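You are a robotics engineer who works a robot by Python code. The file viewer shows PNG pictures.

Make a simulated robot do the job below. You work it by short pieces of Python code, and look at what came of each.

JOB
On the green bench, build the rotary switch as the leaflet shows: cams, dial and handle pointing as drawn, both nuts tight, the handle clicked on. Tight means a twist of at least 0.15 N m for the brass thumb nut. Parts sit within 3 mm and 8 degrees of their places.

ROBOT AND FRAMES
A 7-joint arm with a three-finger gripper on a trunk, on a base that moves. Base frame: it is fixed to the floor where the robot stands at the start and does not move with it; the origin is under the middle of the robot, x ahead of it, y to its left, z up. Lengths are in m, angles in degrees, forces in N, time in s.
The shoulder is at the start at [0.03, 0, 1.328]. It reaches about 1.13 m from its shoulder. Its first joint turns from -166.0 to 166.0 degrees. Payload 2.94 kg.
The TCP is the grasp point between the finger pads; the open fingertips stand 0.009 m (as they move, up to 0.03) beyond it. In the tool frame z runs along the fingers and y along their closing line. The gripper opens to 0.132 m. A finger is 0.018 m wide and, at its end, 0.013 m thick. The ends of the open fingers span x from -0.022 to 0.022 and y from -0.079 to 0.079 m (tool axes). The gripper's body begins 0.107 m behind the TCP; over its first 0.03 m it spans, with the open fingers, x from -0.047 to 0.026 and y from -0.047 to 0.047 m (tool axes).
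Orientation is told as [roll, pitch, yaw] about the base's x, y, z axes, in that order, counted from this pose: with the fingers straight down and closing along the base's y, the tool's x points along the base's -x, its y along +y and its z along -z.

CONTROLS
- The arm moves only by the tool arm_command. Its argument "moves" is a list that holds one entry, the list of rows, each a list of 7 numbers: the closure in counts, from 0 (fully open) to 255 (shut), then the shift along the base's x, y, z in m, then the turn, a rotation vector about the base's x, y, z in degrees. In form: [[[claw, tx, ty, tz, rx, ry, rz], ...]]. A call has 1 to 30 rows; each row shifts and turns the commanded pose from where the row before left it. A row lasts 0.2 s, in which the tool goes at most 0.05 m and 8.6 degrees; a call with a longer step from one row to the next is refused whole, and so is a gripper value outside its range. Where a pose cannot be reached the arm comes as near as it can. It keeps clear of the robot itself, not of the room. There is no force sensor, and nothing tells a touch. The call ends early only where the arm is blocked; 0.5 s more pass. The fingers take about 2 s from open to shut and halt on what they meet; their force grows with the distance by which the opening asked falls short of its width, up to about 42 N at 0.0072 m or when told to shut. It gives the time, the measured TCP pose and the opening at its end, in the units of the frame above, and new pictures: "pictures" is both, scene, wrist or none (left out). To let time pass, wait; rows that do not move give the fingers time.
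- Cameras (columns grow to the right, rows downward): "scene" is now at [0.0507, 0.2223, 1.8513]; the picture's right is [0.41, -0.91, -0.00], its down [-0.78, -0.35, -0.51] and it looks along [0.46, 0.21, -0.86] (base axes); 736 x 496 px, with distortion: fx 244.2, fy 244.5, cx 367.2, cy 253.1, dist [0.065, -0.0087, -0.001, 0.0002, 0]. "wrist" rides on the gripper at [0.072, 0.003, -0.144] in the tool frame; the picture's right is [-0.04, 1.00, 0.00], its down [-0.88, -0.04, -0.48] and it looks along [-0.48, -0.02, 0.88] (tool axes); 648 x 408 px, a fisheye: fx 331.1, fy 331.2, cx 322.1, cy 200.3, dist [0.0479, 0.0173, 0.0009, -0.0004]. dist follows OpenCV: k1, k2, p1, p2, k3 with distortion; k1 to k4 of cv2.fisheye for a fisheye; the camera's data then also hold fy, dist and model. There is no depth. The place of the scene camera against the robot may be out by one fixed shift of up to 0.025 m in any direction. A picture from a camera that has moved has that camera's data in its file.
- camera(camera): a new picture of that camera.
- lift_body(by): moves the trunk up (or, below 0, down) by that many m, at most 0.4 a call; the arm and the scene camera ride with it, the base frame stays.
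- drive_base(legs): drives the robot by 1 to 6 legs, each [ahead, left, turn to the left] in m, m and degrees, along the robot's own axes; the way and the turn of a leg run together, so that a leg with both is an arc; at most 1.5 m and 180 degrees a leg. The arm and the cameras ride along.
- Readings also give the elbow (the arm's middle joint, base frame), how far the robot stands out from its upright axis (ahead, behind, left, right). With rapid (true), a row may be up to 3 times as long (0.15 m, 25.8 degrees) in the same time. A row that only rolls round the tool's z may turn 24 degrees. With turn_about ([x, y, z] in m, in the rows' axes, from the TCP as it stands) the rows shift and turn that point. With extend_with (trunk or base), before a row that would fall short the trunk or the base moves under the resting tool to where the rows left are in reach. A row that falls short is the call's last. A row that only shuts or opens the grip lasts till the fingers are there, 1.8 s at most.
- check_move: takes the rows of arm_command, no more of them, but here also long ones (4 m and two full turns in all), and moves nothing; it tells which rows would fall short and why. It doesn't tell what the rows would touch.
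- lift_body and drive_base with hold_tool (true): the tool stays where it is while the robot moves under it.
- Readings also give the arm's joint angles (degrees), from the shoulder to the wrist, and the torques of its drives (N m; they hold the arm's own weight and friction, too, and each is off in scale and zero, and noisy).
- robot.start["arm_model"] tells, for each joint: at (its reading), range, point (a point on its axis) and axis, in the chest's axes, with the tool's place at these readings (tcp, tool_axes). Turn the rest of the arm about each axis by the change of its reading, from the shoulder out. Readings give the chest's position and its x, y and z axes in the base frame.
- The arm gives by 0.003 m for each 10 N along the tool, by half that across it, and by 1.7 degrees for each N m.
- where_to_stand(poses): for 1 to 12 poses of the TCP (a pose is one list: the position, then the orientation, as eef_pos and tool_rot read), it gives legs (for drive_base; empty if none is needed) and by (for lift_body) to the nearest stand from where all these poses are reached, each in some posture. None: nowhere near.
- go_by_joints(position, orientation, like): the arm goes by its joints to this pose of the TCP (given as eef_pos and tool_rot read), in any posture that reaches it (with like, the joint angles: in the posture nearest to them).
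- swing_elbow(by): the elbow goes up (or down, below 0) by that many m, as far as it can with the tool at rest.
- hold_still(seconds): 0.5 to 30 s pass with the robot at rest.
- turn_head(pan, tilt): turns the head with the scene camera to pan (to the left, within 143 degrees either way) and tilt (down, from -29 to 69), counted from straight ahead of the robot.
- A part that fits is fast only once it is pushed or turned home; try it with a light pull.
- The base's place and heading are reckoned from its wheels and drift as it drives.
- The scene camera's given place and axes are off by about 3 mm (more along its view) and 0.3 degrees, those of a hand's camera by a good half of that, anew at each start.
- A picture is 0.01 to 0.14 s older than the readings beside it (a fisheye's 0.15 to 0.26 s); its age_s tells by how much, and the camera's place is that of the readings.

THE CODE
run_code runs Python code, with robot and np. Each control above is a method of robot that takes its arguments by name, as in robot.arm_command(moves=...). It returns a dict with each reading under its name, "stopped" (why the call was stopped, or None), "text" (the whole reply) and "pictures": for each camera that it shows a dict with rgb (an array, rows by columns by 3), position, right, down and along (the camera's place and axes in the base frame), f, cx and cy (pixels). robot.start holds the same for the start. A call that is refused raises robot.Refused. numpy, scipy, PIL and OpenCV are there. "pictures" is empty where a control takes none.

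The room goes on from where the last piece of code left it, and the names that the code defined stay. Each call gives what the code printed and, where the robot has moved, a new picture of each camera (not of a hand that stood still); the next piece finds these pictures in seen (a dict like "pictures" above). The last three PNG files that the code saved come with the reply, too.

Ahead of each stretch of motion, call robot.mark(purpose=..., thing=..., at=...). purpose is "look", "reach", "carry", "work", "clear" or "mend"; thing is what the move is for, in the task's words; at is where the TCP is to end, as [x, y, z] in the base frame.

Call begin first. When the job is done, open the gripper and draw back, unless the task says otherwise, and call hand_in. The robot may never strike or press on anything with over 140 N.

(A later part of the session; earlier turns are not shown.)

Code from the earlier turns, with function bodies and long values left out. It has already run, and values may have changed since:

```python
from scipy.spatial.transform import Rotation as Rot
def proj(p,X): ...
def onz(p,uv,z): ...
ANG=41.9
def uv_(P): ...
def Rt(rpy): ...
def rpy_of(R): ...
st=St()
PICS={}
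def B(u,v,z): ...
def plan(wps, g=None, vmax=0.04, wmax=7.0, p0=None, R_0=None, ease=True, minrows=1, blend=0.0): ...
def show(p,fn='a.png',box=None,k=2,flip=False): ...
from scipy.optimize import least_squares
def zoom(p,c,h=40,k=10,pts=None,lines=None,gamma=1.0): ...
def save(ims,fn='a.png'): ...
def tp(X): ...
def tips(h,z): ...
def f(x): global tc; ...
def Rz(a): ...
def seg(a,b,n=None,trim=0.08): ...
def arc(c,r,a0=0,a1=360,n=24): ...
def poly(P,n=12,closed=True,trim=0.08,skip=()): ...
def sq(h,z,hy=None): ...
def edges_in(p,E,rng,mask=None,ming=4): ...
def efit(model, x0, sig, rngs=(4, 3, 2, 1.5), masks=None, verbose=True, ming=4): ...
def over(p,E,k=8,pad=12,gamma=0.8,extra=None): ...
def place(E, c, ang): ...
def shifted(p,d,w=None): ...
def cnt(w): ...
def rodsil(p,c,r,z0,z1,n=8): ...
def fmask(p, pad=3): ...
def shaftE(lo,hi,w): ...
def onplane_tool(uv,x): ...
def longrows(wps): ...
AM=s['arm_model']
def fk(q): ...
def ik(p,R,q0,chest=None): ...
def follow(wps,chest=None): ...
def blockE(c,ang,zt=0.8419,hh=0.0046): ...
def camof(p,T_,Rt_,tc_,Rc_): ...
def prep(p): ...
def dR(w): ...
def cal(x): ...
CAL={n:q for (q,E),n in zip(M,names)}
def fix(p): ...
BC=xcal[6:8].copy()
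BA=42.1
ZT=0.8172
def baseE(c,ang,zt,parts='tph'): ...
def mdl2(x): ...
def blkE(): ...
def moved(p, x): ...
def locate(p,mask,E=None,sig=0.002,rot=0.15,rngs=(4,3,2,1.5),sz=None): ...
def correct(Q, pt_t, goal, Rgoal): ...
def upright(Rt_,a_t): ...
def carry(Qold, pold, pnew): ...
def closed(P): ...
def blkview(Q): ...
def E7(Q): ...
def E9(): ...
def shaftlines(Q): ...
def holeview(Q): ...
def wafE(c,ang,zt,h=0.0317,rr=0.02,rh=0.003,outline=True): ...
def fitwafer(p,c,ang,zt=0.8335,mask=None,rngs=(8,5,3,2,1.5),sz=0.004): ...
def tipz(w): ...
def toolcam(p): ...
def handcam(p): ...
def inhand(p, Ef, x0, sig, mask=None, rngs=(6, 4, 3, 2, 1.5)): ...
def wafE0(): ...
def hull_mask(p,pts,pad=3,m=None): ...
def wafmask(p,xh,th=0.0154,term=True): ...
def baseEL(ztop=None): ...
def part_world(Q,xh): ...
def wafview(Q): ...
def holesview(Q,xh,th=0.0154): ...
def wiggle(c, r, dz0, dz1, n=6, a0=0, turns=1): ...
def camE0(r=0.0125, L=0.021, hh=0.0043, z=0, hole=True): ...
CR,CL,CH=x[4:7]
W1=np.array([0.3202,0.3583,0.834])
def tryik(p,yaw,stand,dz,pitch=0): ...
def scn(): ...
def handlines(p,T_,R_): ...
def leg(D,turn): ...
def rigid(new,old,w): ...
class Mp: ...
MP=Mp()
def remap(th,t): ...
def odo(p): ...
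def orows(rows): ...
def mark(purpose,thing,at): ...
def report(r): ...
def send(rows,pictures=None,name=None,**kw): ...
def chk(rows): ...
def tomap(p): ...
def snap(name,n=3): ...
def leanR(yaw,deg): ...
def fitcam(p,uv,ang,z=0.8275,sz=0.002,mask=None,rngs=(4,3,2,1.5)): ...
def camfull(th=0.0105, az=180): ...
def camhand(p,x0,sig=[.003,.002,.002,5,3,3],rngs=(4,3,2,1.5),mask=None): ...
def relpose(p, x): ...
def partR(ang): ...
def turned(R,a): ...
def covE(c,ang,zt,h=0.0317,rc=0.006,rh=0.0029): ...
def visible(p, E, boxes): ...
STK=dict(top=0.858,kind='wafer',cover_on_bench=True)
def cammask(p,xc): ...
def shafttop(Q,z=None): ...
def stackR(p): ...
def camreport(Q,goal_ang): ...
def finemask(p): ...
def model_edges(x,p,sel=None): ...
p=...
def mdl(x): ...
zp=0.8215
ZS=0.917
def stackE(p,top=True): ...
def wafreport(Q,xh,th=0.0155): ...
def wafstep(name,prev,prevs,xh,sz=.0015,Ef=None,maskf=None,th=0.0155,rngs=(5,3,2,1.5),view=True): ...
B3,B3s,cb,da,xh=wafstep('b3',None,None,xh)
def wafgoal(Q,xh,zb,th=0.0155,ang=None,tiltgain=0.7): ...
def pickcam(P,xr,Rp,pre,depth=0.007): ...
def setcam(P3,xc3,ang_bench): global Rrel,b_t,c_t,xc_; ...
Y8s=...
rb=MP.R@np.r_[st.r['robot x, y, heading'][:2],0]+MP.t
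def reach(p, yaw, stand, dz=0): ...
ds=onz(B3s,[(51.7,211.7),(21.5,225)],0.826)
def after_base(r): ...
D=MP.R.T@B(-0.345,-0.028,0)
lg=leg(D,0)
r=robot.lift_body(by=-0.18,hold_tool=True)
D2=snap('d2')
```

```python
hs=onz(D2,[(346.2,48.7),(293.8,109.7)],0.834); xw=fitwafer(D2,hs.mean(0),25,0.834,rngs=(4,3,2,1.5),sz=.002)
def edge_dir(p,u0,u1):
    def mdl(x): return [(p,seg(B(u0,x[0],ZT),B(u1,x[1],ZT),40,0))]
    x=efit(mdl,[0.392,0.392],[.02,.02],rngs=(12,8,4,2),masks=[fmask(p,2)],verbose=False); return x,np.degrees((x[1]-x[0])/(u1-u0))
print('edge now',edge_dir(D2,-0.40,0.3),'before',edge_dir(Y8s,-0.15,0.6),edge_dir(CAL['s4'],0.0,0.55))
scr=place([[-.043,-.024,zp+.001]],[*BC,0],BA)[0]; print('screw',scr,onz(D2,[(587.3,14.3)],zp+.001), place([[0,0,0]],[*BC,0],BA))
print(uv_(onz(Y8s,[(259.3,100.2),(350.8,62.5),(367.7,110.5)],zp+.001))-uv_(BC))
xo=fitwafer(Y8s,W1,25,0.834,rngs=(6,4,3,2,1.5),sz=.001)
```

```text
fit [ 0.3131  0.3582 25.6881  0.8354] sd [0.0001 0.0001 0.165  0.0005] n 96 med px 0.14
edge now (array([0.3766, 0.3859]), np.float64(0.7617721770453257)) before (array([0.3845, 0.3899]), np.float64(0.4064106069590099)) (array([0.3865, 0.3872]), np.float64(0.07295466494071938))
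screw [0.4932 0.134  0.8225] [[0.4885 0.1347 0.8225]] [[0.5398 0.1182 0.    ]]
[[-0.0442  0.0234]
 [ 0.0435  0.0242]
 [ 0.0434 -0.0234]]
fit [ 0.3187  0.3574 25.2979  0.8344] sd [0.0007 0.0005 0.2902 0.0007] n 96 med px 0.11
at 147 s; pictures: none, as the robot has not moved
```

```python
th=-0.35; cn=np.array([[0.3131,0.3582],[0.4885,0.1347]]); co=np.array([[0.3187,0.3574],[0.4927,0.1345]])
t=co.mean(0)-Rz(th)[:2,:2]@cn.mean(0); remap(th,t)
W1n=Rz(th)@np.r_[xw[:2],xw[3]]+np.r_[t,0]; a1=xw[2]+th
NUTA=Rz(th)@onz(D2,[(246,153.5)],0.829)[0]+np.r_[t,0]; print('nutA',NUTA,uv_(NUTA))
Rw=Rt([0,0,a1+90])
rows=plan([(np.r_[W1n[:2],0.89],Rw)],g=cnt(0.088),vmax=0.03,wmax=7.5); print(len(rows))
if chk(rows):
    send(rows,name='c1'); C1=PICS['c1']
    xw=fitwafer(C1,W1n,a1,0.835,rngs=(10,7,5,3,2,1.5),mask=fmask(C1,1))
    save(over(C1,wafE(xw[:2],xw[2],xw[3],0.0317,0.0206,0.0029),6,pad=25),'a.png')
```

```text
nutA [0.2267 0.3996 0.829 ] [-0.146   0.4356]
14
every row is in reach
t 149.9 pos [0.319 0.359 0.892] rot [  0.1   0.  115.2] open 0.0877 err mm [0.3 0.8 2. ] stopped None
   q [-40.0, 11.7, 45.3, 89.7, 0.2, 33.1, -33.5] tq [2.25, -25.23, -21.23, -7.83, 0.2, 0.16, -0.19]
fit [ 0.3194  0.3586 25.109   0.834 ] sd [0.0001 0.0001 0.1318 0.0003] n 96 med px 0.2
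at 150 s; pictures: scene, wrist, a.png
```

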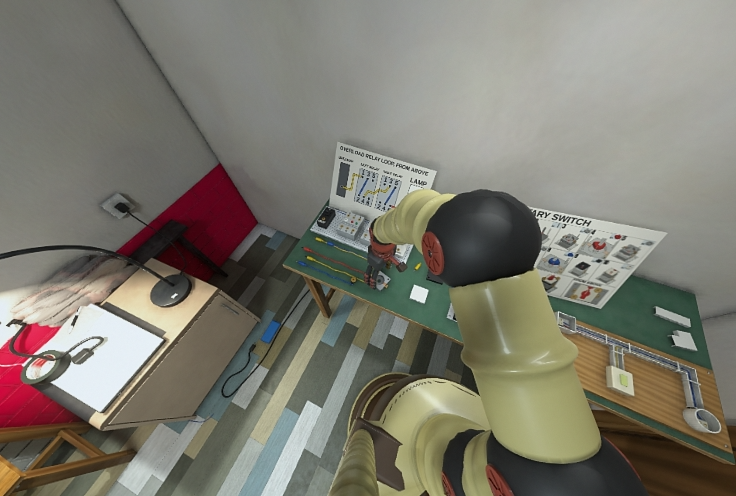

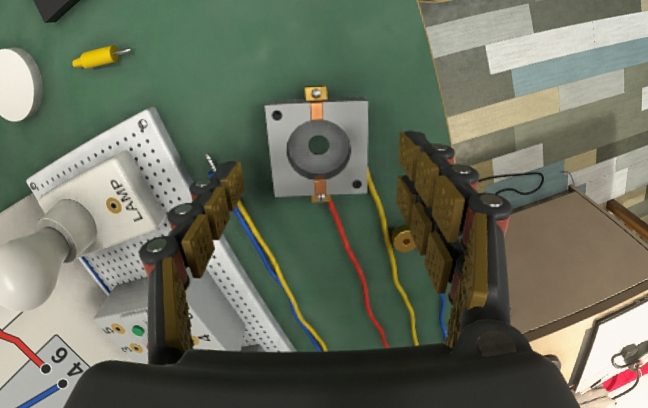

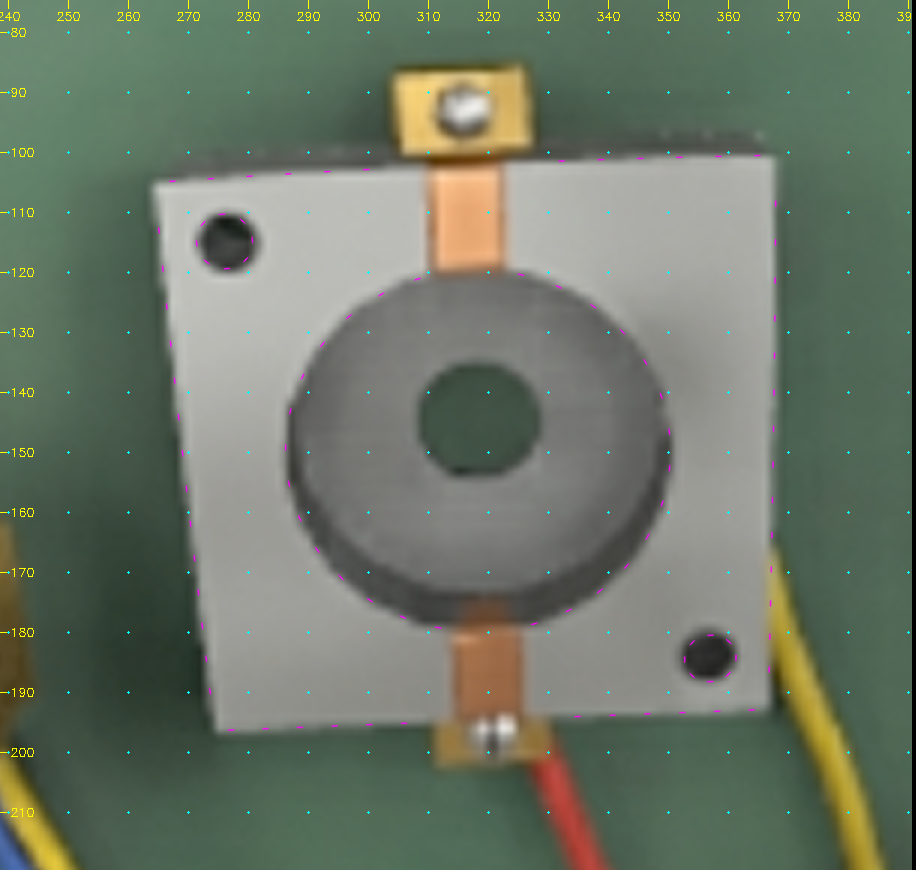

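```python
p_,R_=correct(C1,np.array([0,0,tipz(0.0637)]),np.r_[xw[:2],xw[3]-0.0108],Rt([0,0,xw[2]+90]))
send(plan([(p_,R_)],g=cnt(0.076),vmax=0.015)+[[255,0,0,0,0,0,0]],name='c2')
C2=PICS['c2']
xh,q,E=inhand(C2,wafE0(),[0,0,-0.018,90,0,0],[.003,.002,.003,1,.5,.5],mask=fmask(C2,1))
if 0.06<st.r['opening']<0.066:
    Rg=Rt([0,0,BA+90])
    tgt=np.r_[BC-Rz(BA+90)[:2,:2]@xh[:2],ZS+0.0155+0.008-xh[2]]
    mark('carry','third wafer',np.r_[tgt[:2],0.907])
    p0=st.p.copy()
    rows=plan([(p0+[0,0,0.05],),(B(0.10,0.48,0.975),Rt([0,0,124])),(np.r_[tgt[:2],0.98]+B(-0.02,0,0),Rg),(tgt,)],vmax=0.035,blend=0.8)
    print(len(rows),tgt)
    if chk(rows):
        send(rows,name='c3')
        C3,C3s,cb,da,xh=wafstep('c3',None,None,xh,rngs=(7,5,3,2,1.5))
```

```text
t 152.4 pos [0.319  0.3589 0.8515] rot [ -0.3  -0.1 115.4] open 0.0636 err mm [-0.7  1.1  1.1] stopped None
   q [-40.1, 15.3, 47.1, 88.1, -0.3, 29.0, -32.9] tq [1.67, -26.04, -21.05, -6.83, 0.09, 0.29, -0.16]
fit [-0.0003 -0.0001 -0.0177 89.8231 -0.1588 -0.1989] sd [0.0002 0.0001 0.0004 0.1752 0.359  0.3486] n 71 med px 0.22
13 [0.5395 0.1184 0.9582]
every row is in reach
t 155.5 pos [0.5381 0.1197 0.962 ] rot [ -0.1   0.1 132. ] open 0.0636 err mm [-1.4  1.3  3.8] stopped None
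   q [-1.4, -7.9, 45.3, 109.4, 0.0, 32.9, -88.5] tq [1.54, -17.4, -19.01, -7.39, -0.01, 0.11, -0.15]
fit [-0.0016  0.0004 -0.0005  0.058   0.0972 -0.0119] sd [0.0002 0.0002 0.0008 0.0921 0.0875 0.0938] n 46 med px 0.26
tcp [0.5369 0.12   0.9609] cmd [0.5395 0.1184 0.9582] true-cmd mm [-2.6  1.6  2.7] rpy [ -0.14  -0.04 131.91]
fit [-0.0004  0.     -0.0175 89.8312 -0.2523 -0.1192] sd [0.0001 0.0001 0.0003 0.1532 0.258  0.2491] n 71 med px 0.26
bottom z 0.9278 offset uv mm [-3.  -0.8] angle -0.36 tilt [-0.18 -0.39]
at 156 s; pictures: scene, wrist, a.png
```

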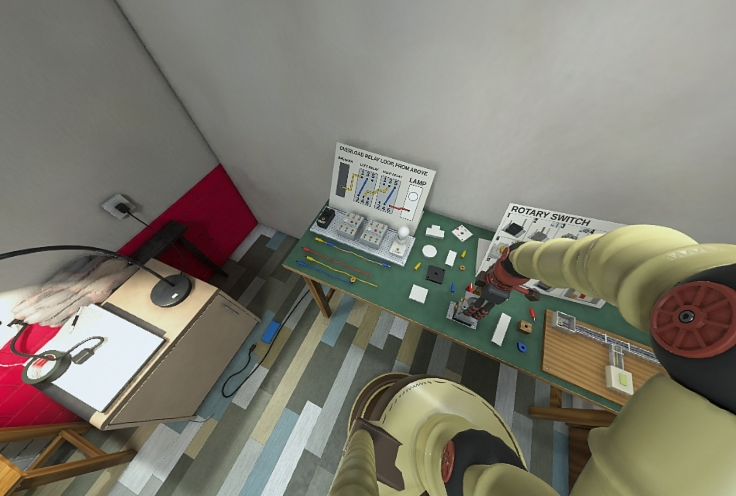

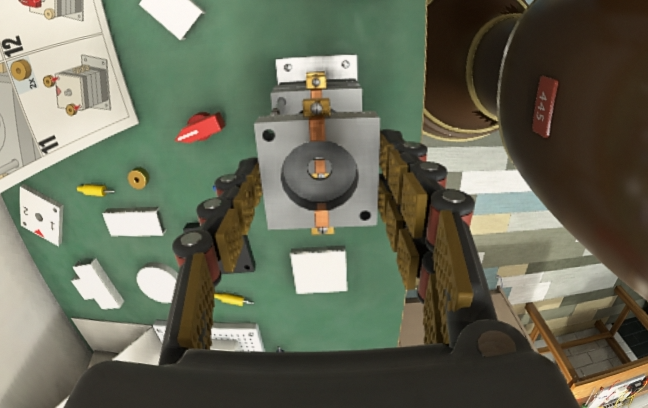

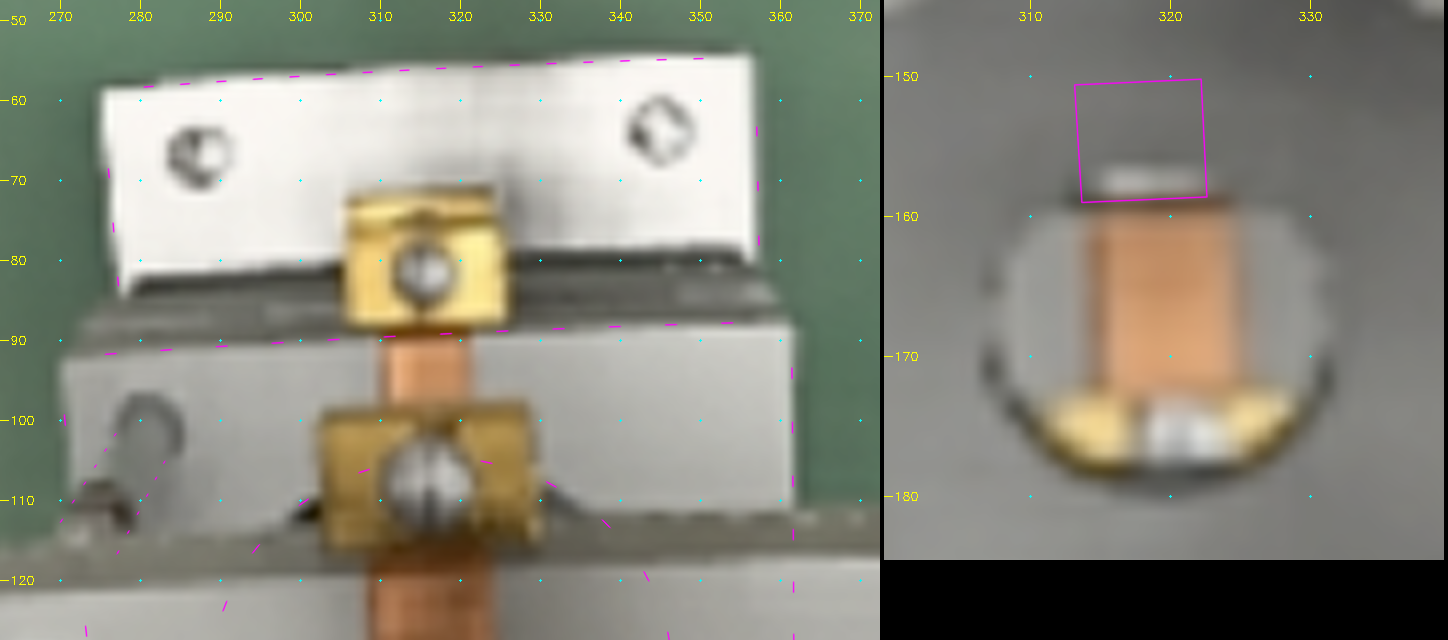

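```python
def seat(P,Ps,xh,pre,aim,Ef=None,maskf=None,th=0.0155):
    p_,R_=wafgoal(Ps,xh,0.9168,th=th)
    send(plan([(p_+B(aim[0],aim[1],0.0015),R_)],vmax=0.004),name=pre+'4')
    P4,P4s,cb,da,_=wafstep(pre+'4',P,Ps,xh,view=False,Ef=Ef,maskf=maskf,th=th)
    off=(np.r_[BC-cb[:2],0]+B(aim[0],aim[1],0))*0.7
    send(wiggle(st.p+off+[0,0,0.9166-cb[2]],0.001,-0.0012,-0.004,a0=np.degrees(np.arctan2(*(uv_(off))[::-1]))),name=pre+'5')
    return wafstep(pre+'5',P4,P4s,xh,Ef=Ef,maskf=maskf,th=th)
C5,C5s,cb,da,_=seat(C3,C3s,xh,'c',(0.0005,0.0003))
```

```text
t 156.8 pos [0.5409 0.1168 0.9504] rot [  0.1   0.2 132.4] open 0.0636 err mm [-1.8  0.2  1.7] stopped None
   q [-0.9, -6.9, 46.1, 109.0, -0.1, 31.6, -89.4] tq [1.97, -17.29, -19.25, -7.62, 0.0, 0.17, -0.12]
fit [-0.0004  0.0011  0.0004  0.035  -0.0078 -0.0009] sd [0.0002 0.0002 0.0008 0.0938 0.0915 0.0942] n 34 med px 0.19
tcp [0.5395 0.1183 0.9497] cmd [0.5427 0.1166 0.9487] true-cmd mm [-3.2  1.6  1. ] rpy [  0.02   0.02 132.38]
fit [-0.0004  0.     -0.0175 89.8041 -0.3187 -0.0563] sd [0.0001 0.0001 0.0003 0.1523 0.2572 0.2483] n 71 med px 0.25
bottom z 0.9167 offset uv mm [ 0.11 -0.07] angle 0.09 tilt [-0.19 -0.23]
t 158.9 pos [0.5427 0.1163 0.9456] rot [  0.2   0.2 132.3] open 0.0636 err mm [-0.4 -0.3  1. ] stopped None
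   q [-0.9, -6.3, 46.2, 108.6, -0.3, 31.4, -89.2] tq [1.47, -18.09, -19.45, -7.01, 0.11, 0.11, -0.2]
fit [ 0.     -0.0004 -0.0005  0.0299  0.0023 -0.0102] sd [0.0002 0.0002 0.0008 0.0938 0.0942 0.0941] n 31 med px 0.21
tcp [0.5413 0.1175 0.9449] cmd [0.5431 0.1166 0.9446] true-cmd mm [-1.8  0.9  0.3] rpy [  0.09   0.11 132.28]
fit [-0.0004  0.     -0.0174 89.7712 -0.2989 -0.0437] sd [0.0001 0.0001 0.0003 0.1531 0.2574 0.2489] n 71 med px 0.25
bottom z 0.9120 offset uv mm [1.93 0.69] angle -0.05 tilt [-0.2 -0.1]
at 159 s; pictures: scene, wrist, a.png
```

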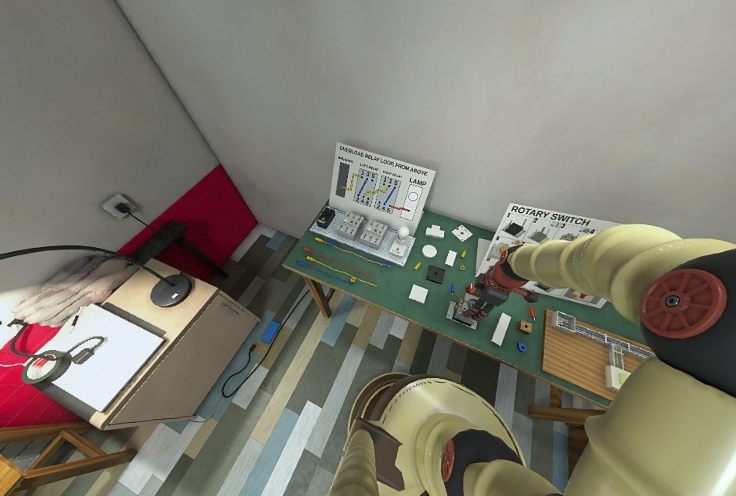

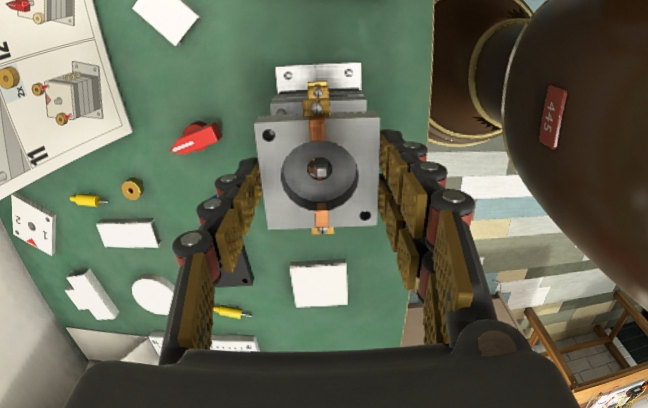

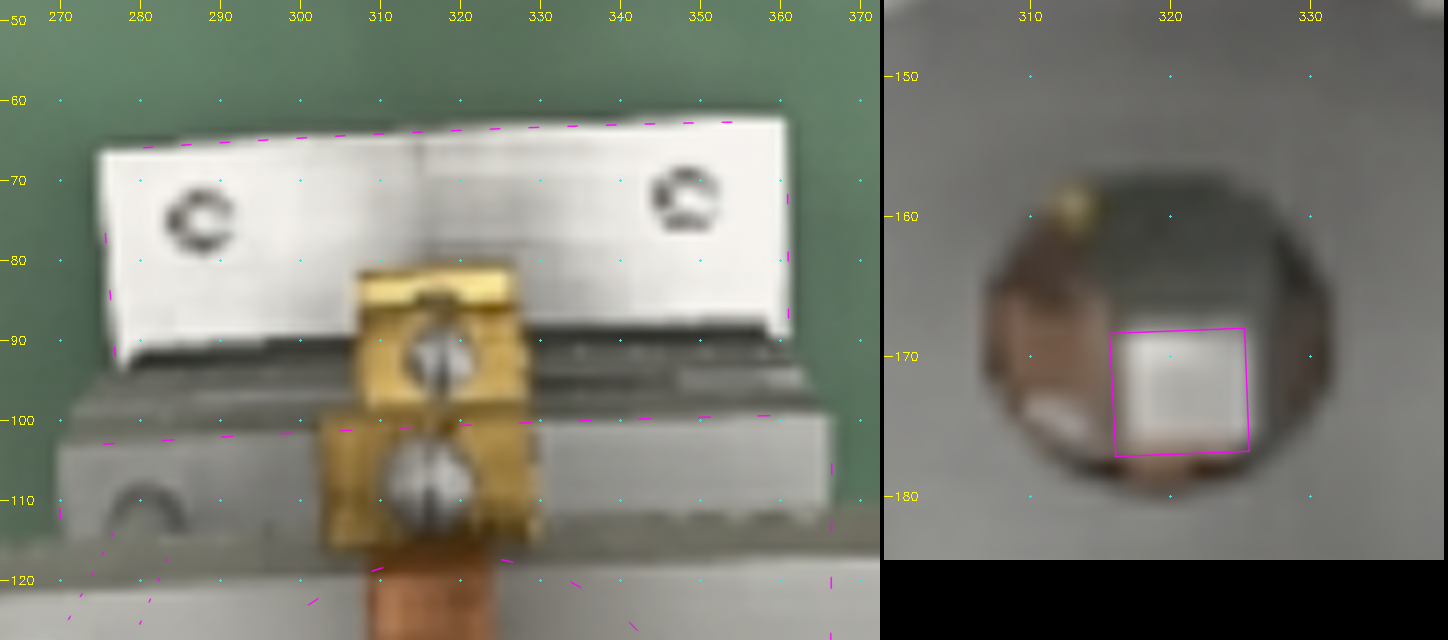

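```python
print(st.p, rpy_of(st.R), st.g, st.mp)
print(cb, da)
```

```text
[0.5431 0.1166 0.9446] [  0.2769   0.1136 132.4567] 255 [0.5427 0.1163 0.9456]
[0.5416 0.1172 0.912 ] -0.049748090098177045
at 159 s; pictures: none, as the robot has not moved
```

```python
print(STK)
mark('carry','third wafer',np.r_[BC,0.9055])
send(plan([(st.p+B(-0.0007,-0.0003,-0.009),)],vmax=0.005),name='c6')
C6,C6s,cb,da,_=wafstep('c6',C5,C5s,xh)
```

```text
{'top': 0.873, 'kind': 'wafer', 'cover_on_bench': False, 'off': array([0.0005, 0.0002])}
t 159.9 pos [0.5424 0.1178 0.9397] rot [  0.1   0.2 132.4] open 0.0636 err mm [0.  0.9 4.1] stopped None
   q [-1.1, -5.6, 46.8, 108.3, -0.3, 30.5, -89.0] tq [2.03, -16.26, -17.01, -5.47, 0.15, 0.13, -0.22]
fit [-0.0004 -0.0005  0.0006 -0.0006  0.0248 -0.0467] sd [0.0002 0.0002 0.0008 0.093  0.0936 0.0936] n 32 med px 0.22
tcp [0.5401 0.1186 0.9392] cmd [0.5424 0.1169 0.9356] true-cmd mm [-2.3  1.7  3.6] rpy [  0.12  -0.   132.34]
fit [-0.0004  0.     -0.0175 89.8041 -0.3141 -0.0387] sd [0.0001 0.0001 0.0003 0.1574 0.2579 0.2495] n 71 med px 0.26
bottom z 0.9062 offset uv mm [0.28 0.54] angle 0.05 tilt [-0.12 -0.16]
at 160 s; pictures: scene, wrist, a.png
```

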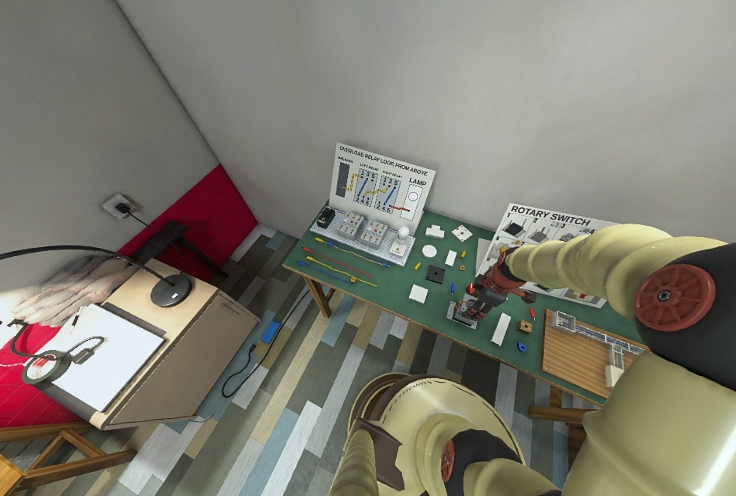

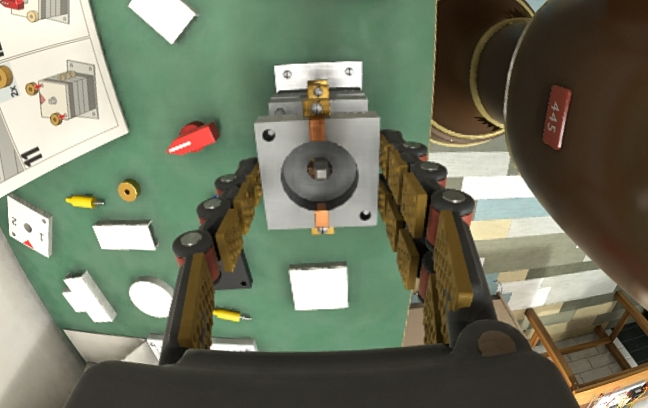

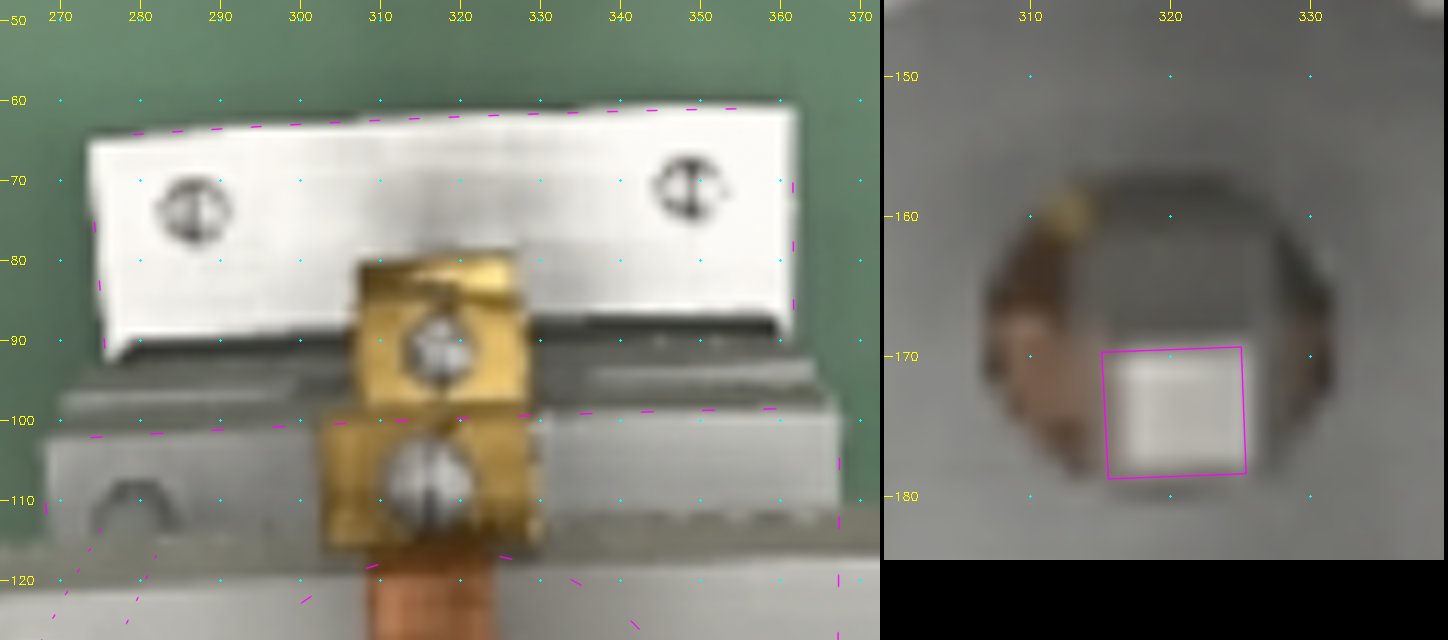

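```python
for k,p in PICS.items():
    if k[0] in 'bcvw' and len(k)<=3: print(k, p['tcp'].round(4), ((p['tcp']-p['cmd'])*1000).round(1), p['tq'], p['open'])
print(list(PICS.keys()))
p=PICS['c6']; save([zoom(p,(318,172),(75,70),7,gamma=.8)],'a.png')
```

```text
Traceback (most recent call last):
  File "code95", line 2, in <module>
    if k[0] in 'bcvw' and len(k)<=3: print(k, p['tcp'].round(4), ((p['tcp']-p['cmd'])*1000).round(1), p['tq'], p['open'])
                                                                            ~^^^^^^^
KeyError: 'cmd'
at 160 s; pictures: none, as the robot has not moved
```

```python
for k,p in PICS.items():
    if 'cmd' in p and 'tq' in p: print(k, p['tcp'].round(4), ((p['tcp']-p['cmd'])*1000).round(1), p['tq'], p['open'])
p=PICS['c6']; save([zoom(p,(318,172),(75,70),7,gamma=.8)],'a.png')
```

```text
r1 [ 1.2237 -0.1102  0.8856] [ 2.4 -0.9 -3.9] [1.69, -42.3, -23.76, -9.42, 0.12, -0.22, -0.12] 0.0419
r2 [ 1.2215 -0.0993  0.8543] [ 1.4  0.8 -2.7] [1.78, -42.51, -23.58, -9.24, 0.2, -0.19, -0.18] 0.0361
r3 [ 1.2231 -0.0996  0.8535] [ 0.8  1.6 -1.2] [1.7, -42.05, -23.53, -9.29, 0.11, -0.13, -0.14] 0.024
r4 [ 1.2205 -0.1057  0.8837] [ 1.1 -1.9 -1. ] [2.03, -41.19, -24.19, -9.89, 0.14, -0.07, -0.18] 0.024
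r5 [0.544  0.1199 0.9878] [1.  0.1 0.9] [1.97, -30.59, -16.03, -6.78, 0.19, 0.62, -0.19] 0.024
r6 [0.5427 0.1183 0.9517] [ 0.4  0.1 -1.3] [2.17, -29.97, -19.14, -4.55, 0.2, 0.41, -0.21] 0.024
r7 [0.543  0.1207 0.9431] [1.3 1.5 0.1] [1.9, -30.19, -19.31, -4.55, 0.2, 0.35, -0.21] 0.024
r8 [0.5437 0.1189 0.8905] [ 1.7 -0.3 -0.9] [1.72, -30.45, -18.83, -3.78, 0.04, 0.38, -0.16] 0.024
r9 [0.5438 0.1177 0.9741] [ 1.8 -1.5 -2.3] [1.8, -28.69, -19.72, -5.7, 0.16, 0.51, -0.13] 0.0315
b1 [ 1.0642 -0.1019  0.8941] [ 0.8 -0.5  1.1] [1.39, -36.14, -21.35, -6.55, 0.06, 0.13, -0.13] 0.0868
b2 [ 1.0614 -0.0989  0.852 ] [-0.5 -0.1 -1.1] [2.11, -35.57, -21.18, -6.64, -0.02, 0.34, -0.11] 0.0637
b3 [0.5394 0.1206 0.9585] [ 0.8  0.9 -0.8] [2.27, -29.49, -19.58, -4.91, 0.18, 0.22, -0.19] 0.0637
b4 [0.5408 0.119  0.9528] [ 1.8 -0.5  0.7] [3.01, -27.2, -19.08, -5.17, -0.03, 0.1, -0.22] 0.0637
b5 [0.5401 0.119  0.9431] [ 2.2 -0.2 -2.2] [3.08, -29.84, -19.81, -5.16, 0.06, -0.08, -0.16] 0.0637
b6 [0.5393 0.1192 0.891 ] [ 1.4 -0.  -1.8] [3.21, -30.88, -19.76, -4.84, -0.08, -0.07, -0.1] 0.0637
b7 [0.5403 0.12   0.9792] [ 2.4  0.8 -2.6] [1.36, -28.62, -19.89, -5.81, 0.06, 0.3, -0.12] 0.0779
y1 [ 1.1602 -0.0259  0.8873] [ 2.5  0.2 -0.7] [1.72, -40.91, -23.69, -9.16, 0.08, -0.11, -0.14] 0.0398
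y2 [ 1.1647 -0.0212  0.8524] [ 3.4 -0.4 -1.2] [2.09, -41.49, -23.58, -9.19, 0.19, -0.13, -0.21] 0.0362
y3 [ 1.1646 -0.0215  0.8525] [ 3.3 -0.7 -1.1] [1.87, -41.3, -23.62, -9.1, 0.13, -0.1, -0.16] 0.0235
y5 [0.5434 0.119  0.9578] [ 2.7 -1.3 -2.1] [2.01, -28.39, -20.45, -6.12, 0.1, 0.48, -0.14] 0.0235
y6 [0.5434 0.1199 0.9425] [ 1.9 -1.  -2.4] [1.53, -28.91, -20.44, -5.46, 0.09, 0.34, -0.16] 0.0235
y7 [0.5432 0.1205 0.9084] [ 2.6 -0.7 -1. ] [1.45, -29.81, -20.03, -4.99, 0.09, 0.36, -0.15] 0.0235
y8 [0.5443 0.1206 0.9819] [ 3.7 -0.6 -2.5] [1.41, -27.08, -20.55, -6.42, 0.05, 0.45, -0.13] 0.0323
d2 [0.2926 0.356  0.9821] [0. 0. 0.] [1.83, -24.47, -21.89, -9.12, 0.16, 0.4, -0.15] 0.0323
c1 [0.319 0.359 0.892] [0.3 0.8 2. ] [2.25, -25.23, -21.23, -7.83, 0.2, 0.16, -0.19] 0.0877
c2 [0.319  0.3589 0.8515] [-0.7  1.1  1.1] [1.67, -26.04, -21.05, -6.83, 0.09, 0.29, -0.16] 0.0636
c3 [0.5381 0.1197 0.962 ] [-1.4  1.3  3.8] [1.54, -17.4, -19.01, -7.39, -0.01, 0.11, -0.15] 0.0636
c4 [0.5409 0.1168 0.9504] [-1.8  0.2  1.7] [1.97, -17.29, -19.25, -7.62, 0.0, 0.17, -0.12] 0.0636
c5 [0.5427 0.1163 0.9456] [-0.4 -0.3  1. ] [1.47, -18.09, -19.45, -7.01, 0.11, 0.11, -0.2] 0.0636
c6 [0.5424 0.1178 0.9397] [0.  0.9 4.1] [2.03, -16.26, -17.01, -5.47, 0.15, 0.13, -0.22] 0.0636
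at 160 s; pictures: a.png
```

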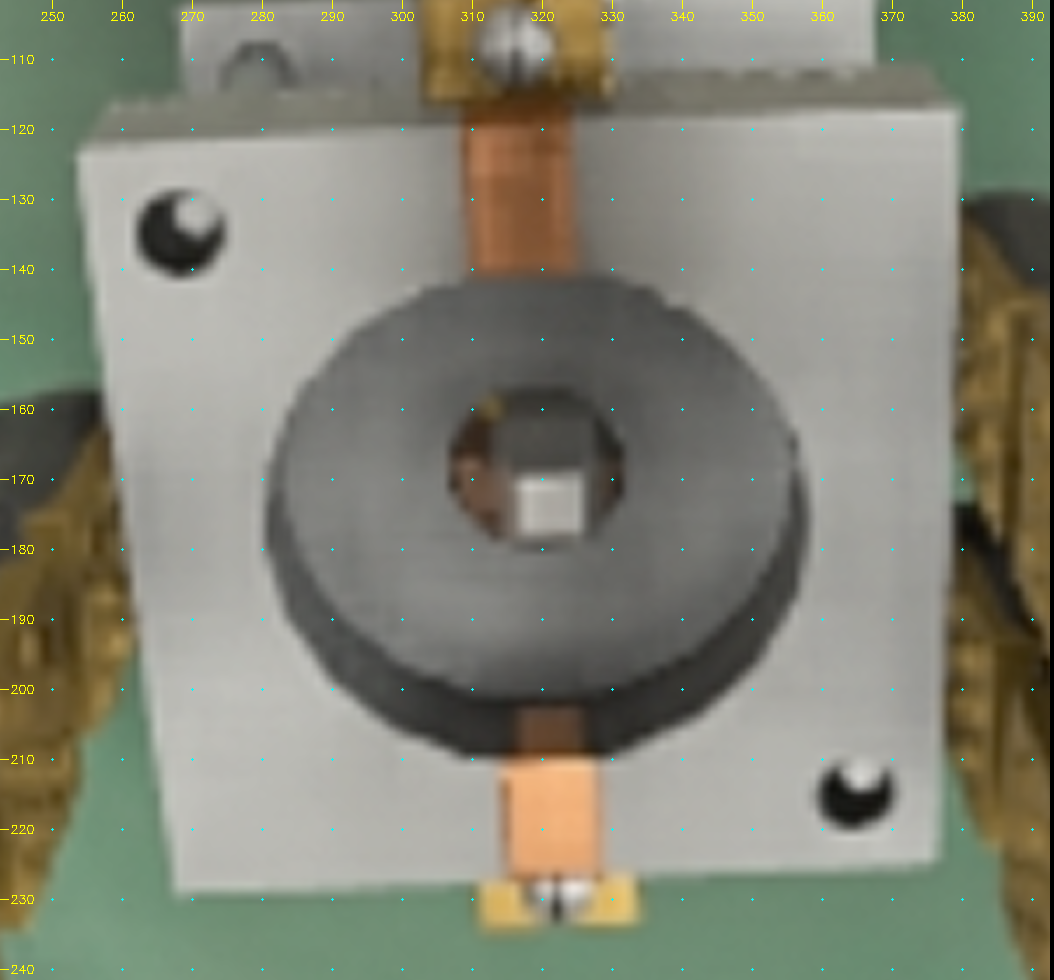

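```python
send(plan([(st.p+B(0,-0.0003,-0.015),)],vmax=0.006),name='c7')
C7,C7s,cb,da,_=wafstep('c7',C6,C6s,xh)
```

```text
t 161.4 pos [0.5427 0.1173 0.9202] rot [  0.2   0.2 132.3] open 0.0636 err mm [ 0.5  0.6 -0.4] stopped None
   q [-1.0, -4.0, 48.0, 107.7, -0.3, 28.3, -89.0] tq [1.72, -18.0, -19.86, -7.34, 0.04, 0.03, -0.15]
fit [-0.0003 -0.0001  0.0003  0.0131  0.0127 -0.0073] sd [0.0002 0.0002 0.0008 0.0957 0.0967 0.094 ] n 27 med px 0.22
tcp [0.5405 0.1182 0.9208] cmd [0.5422 0.1167 0.9206] true-cmd mm [-1.7  1.5  0.2] rpy [  0.13   0.03 132.19]
fit [-0.0005  0.0001 -0.0173 89.8432 -0.3015 -0.0129] sd [0.0001 0.0001 0.0003 0.1595 0.2603 0.2503] n 69 med px 0.25
bottom z 0.8880 offset uv mm [0.97 0.53] angle -0.07 tilt [-0.14 -0.1 ]
at 161 s; pictures: scene, wrist, a.png
```

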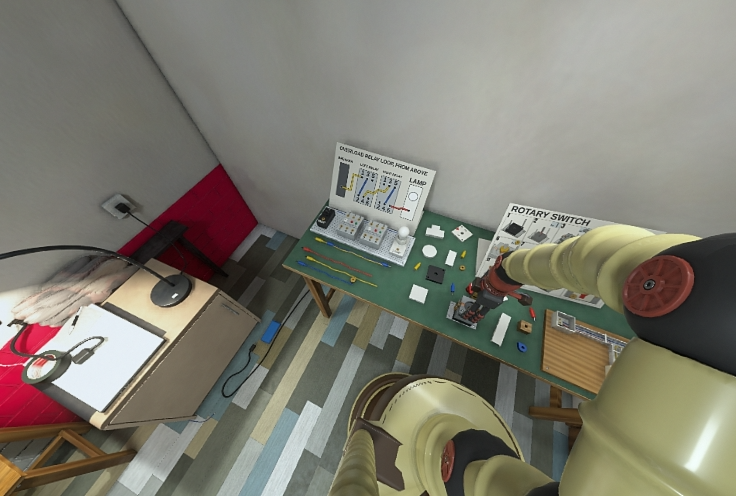

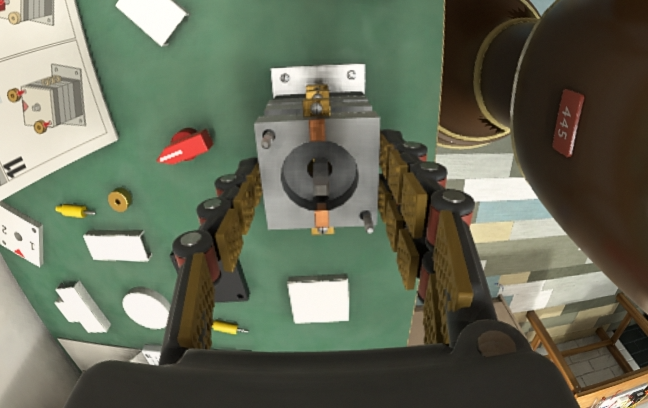

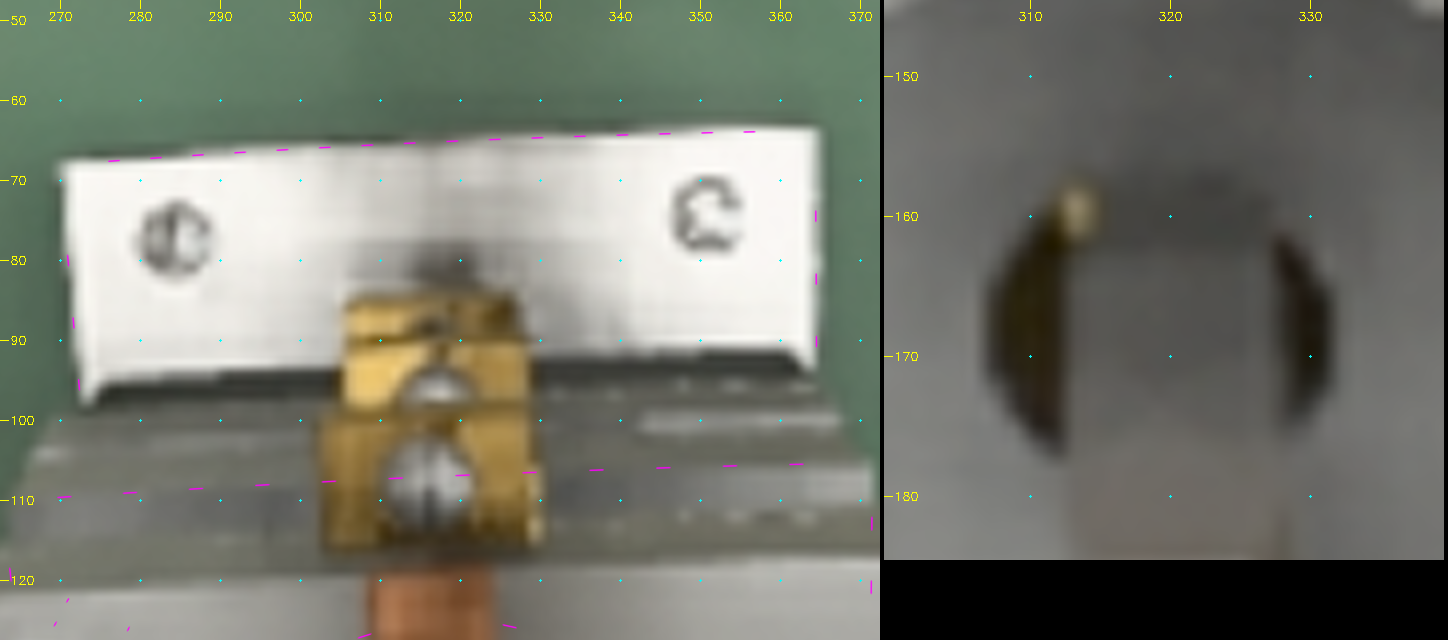

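```python
send(plan([(st.p+[0,0,0.873-cb[2]-0.002],)],vmax=0.007),name='c8')
C8,C8s,cb,da,_=wafstep('c8',C7,C7s,xh)
```

```text
t 162.6 pos [0.5424 0.1179 0.9054] rot [  0.1   0.1 132.3] open 0.0636 err mm [0.2 1.2 1.8] stopped None
   q [-1.0, -2.6, 49.1, 107.1, -0.1, 26.3, -89.2] tq [2.23, -18.48, -18.83, -6.26, 0.13, -0.16, -0.24]
fit [ 0.0006 -0.0001  0.0002 -0.0367  0.0195 -0.0544] sd [0.0002 0.0002 0.0008 0.0929 0.0957 0.0889] n 34 med px 0.19
tcp [0.5404 0.1184 0.9055] cmd [0.5422 0.1167 0.9036] true-cmd mm [-1.8  1.7  1.9] rpy [  0.08  -0.08 132.16]
fit [-0.0005  0.     -0.0172 89.8434 -0.2431 -0.0329] sd [0.0001 0.0001 0.0003 0.1628 0.2626 0.2502] n 68 med px 0.25
bottom z 0.8728 offset uv mm [0.67 0.62] angle -0.1 tilt [-0.05 -0.19]
at 163 s; pictures: scene, wrist, a.png
```

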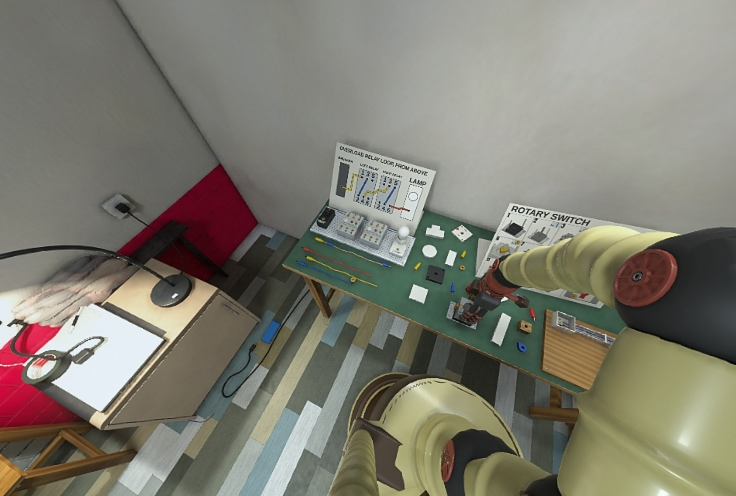

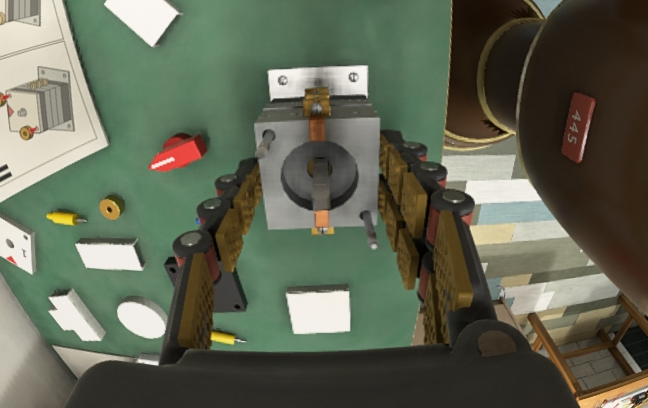

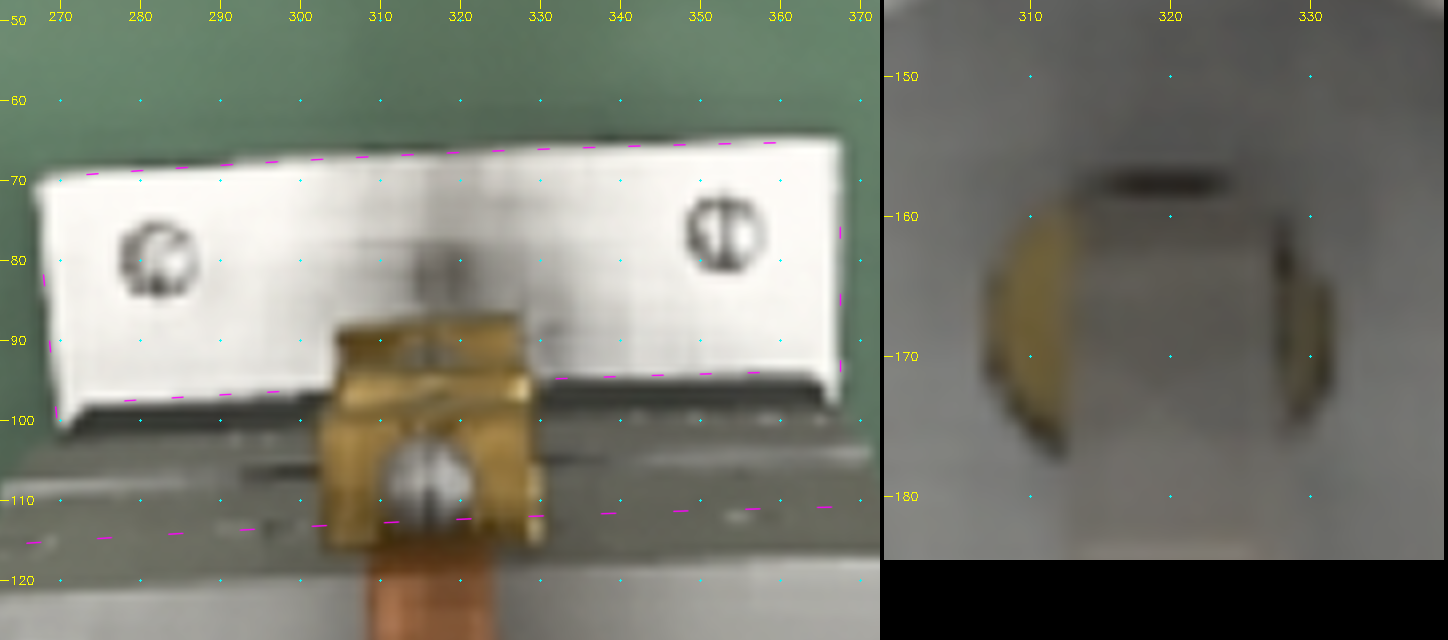

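```python
STK['top']=0.8885
BLU=np.array([0.6509,-0.0494])
mark('clear','third wafer',st.p+[0,0,0.065])
up=st.p+[0,0,0.065]
rows=[[cnt(0.078),0,0,0,0,0,0]]
send(rows)
r1=plan([(up,)],vmax=0.025)
send(r1,name='c9')
Rp=Rt([0,0,109.5])
goal=np.r_[BLU,0.8275+0.058]
rows=plan([(np.r_[BLU*0.6+BC*0.4,0.962],Rt([0,0,118]),cnt(0.04)),(goal,Rp)],blend=1.0)
print(chk(rows))
mark('reach','blue cam',np.r_[BLU,0.85])
send(rows,name='u1')
U1=PICS['u1']
xr=fitcam(U1,proj(U1,[np.r_[BLU,0.8275]])[0],89.5,rngs=(8,5,4,3,2,1.5),mask=fmask(U1,1))
save([over(U1,place(camE0(CR,CL,CH),[xr[0],xr[1],xr[3]],xr[2]),10)],'a.png')
p=PICS['c9']; Q=locate(p,fmask(p),stackR(p),sig=.003,rot=.15,sz=.002,rngs=(5,3,2,1.5)); save([over(Q,stackR(Q),6)],'b.png')
```

```text
t 163.6 pos [0.5421 0.1183 0.9049] rot [  0.1   0.2 132.4] open 0.0783 err mm [-0.1  1.6  1.3] stopped None
   q [-1.1, -2.6, 49.1, 107.1, -0.3, 26.3, -89.0] tq [1.88, -18.42, -19.12, -6.18, 0.04, 0.28, -0.14]
t 165.1 pos [0.5428 0.1154 0.9676] rot [  0.1   0.2 132.3] open 0.0783 err mm [ 0.6 -1.3 -1. ] stopped None
   q [-0.7, -8.2, 44.4, 109.6, -0.2, 34.1, -89.4] tq [1.73, -16.28, -18.79, -7.92, 0.03, 0.32, -0.14]
every row is in reach
True
t 167.9 pos [ 0.6493 -0.0489  0.8867] rot [ -0.2  -0.1 109.4] open 0.0396 err mm [-1.6  0.5  1.2] stopped None
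   q [27.0, 0.4, 49.3, 104.8, 0.2, 25.1, -94.6] tq [1.58, -19.16, -18.96, -6.26, 0.03, 0.15, -0.12]
fit [ 0.6528 -0.0488 89.404   0.8277] sd [0.0001 0.0003 0.753  0.0008] n 54 med px 0.08
fit [-0.0029  0.0005  0.      0.046   0.0966 -0.1518] sd [0.0002 0.0002 0.0003 0.1062 0.0987 0.1061] n 111 med px 0.17
tcp [0.5399 0.1157 0.9678] cmd [0.5422 0.1167 0.9686] true-cmd mm [-2.3 -1.  -0.8] rpy [  0.09   0.1  132.14]
at 168 s; pictures: scene, wrist, a.png, b.png
```

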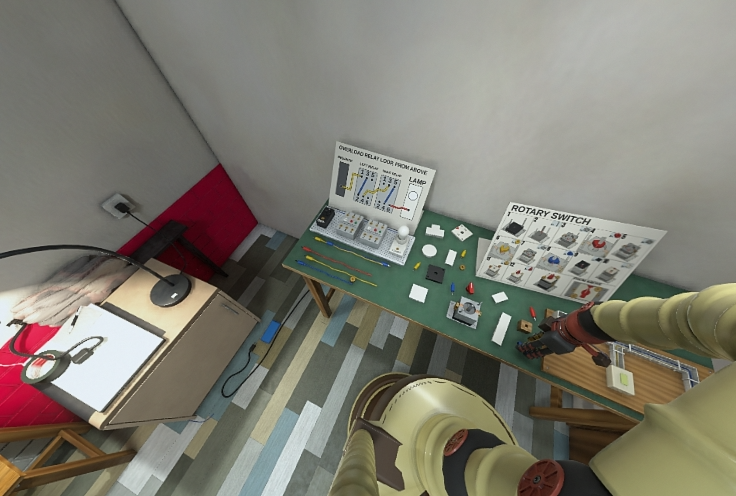

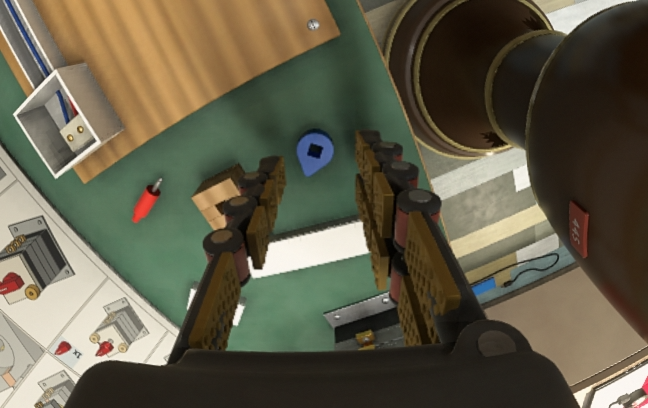

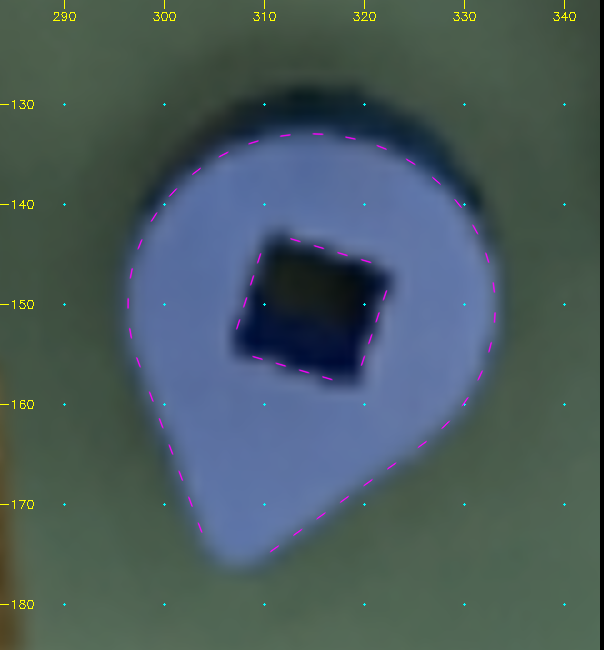

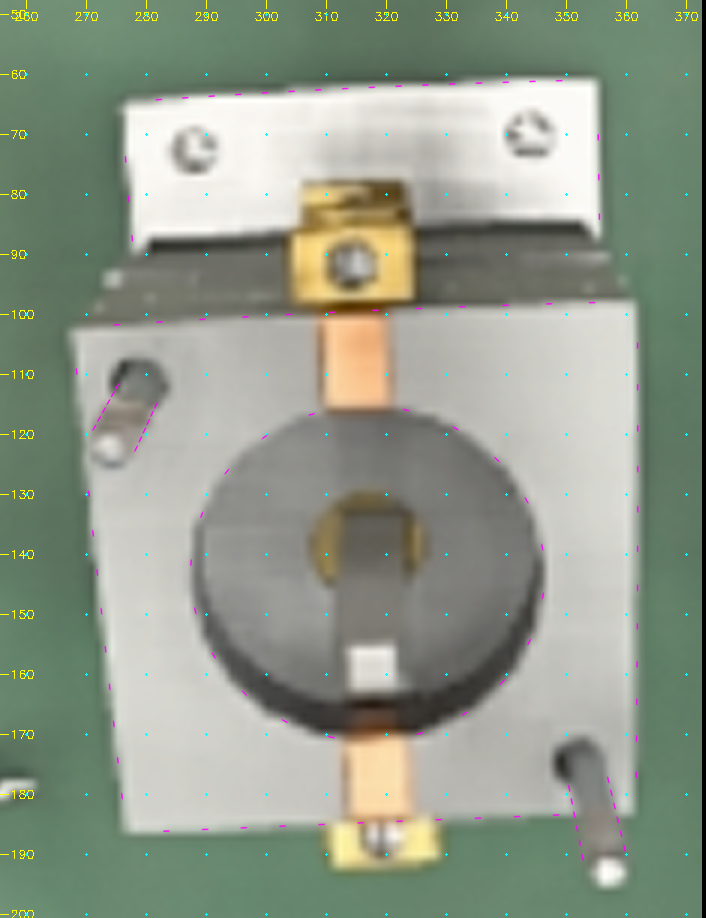

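```python
U2,x2,ct,dep=pickcam(U1,xr,Rp,'u')
save([over(U2,place(camE0(CR,CL,CH),[x2[0],x2[1],x2[3]],x2[2]),8,pad=40)],'a.png')
```

```text
t 169.3 pos [ 0.6554 -0.0486  0.8502] rot [  0.1   0.  109.5] open 0.0362 err mm [1.2 0.3 1.4] stopped None
   q [27.0, 4.9, 51.3, 102.0, 0.2, 21.6, -94.6] tq [1.88, -20.85, -18.41, -4.84, -0.01, 0.02, -0.12]
fit [ 0.6549 -0.0496 89.7519  0.8242] sd [0.0001 0.0003 0.6712 0.0007] n 54 med px 0.09
cam top in tool [0.0015 0.0002 0.0256] depth 0.003800416728586997
at 169 s; pictures: scene, wrist, a.png
```

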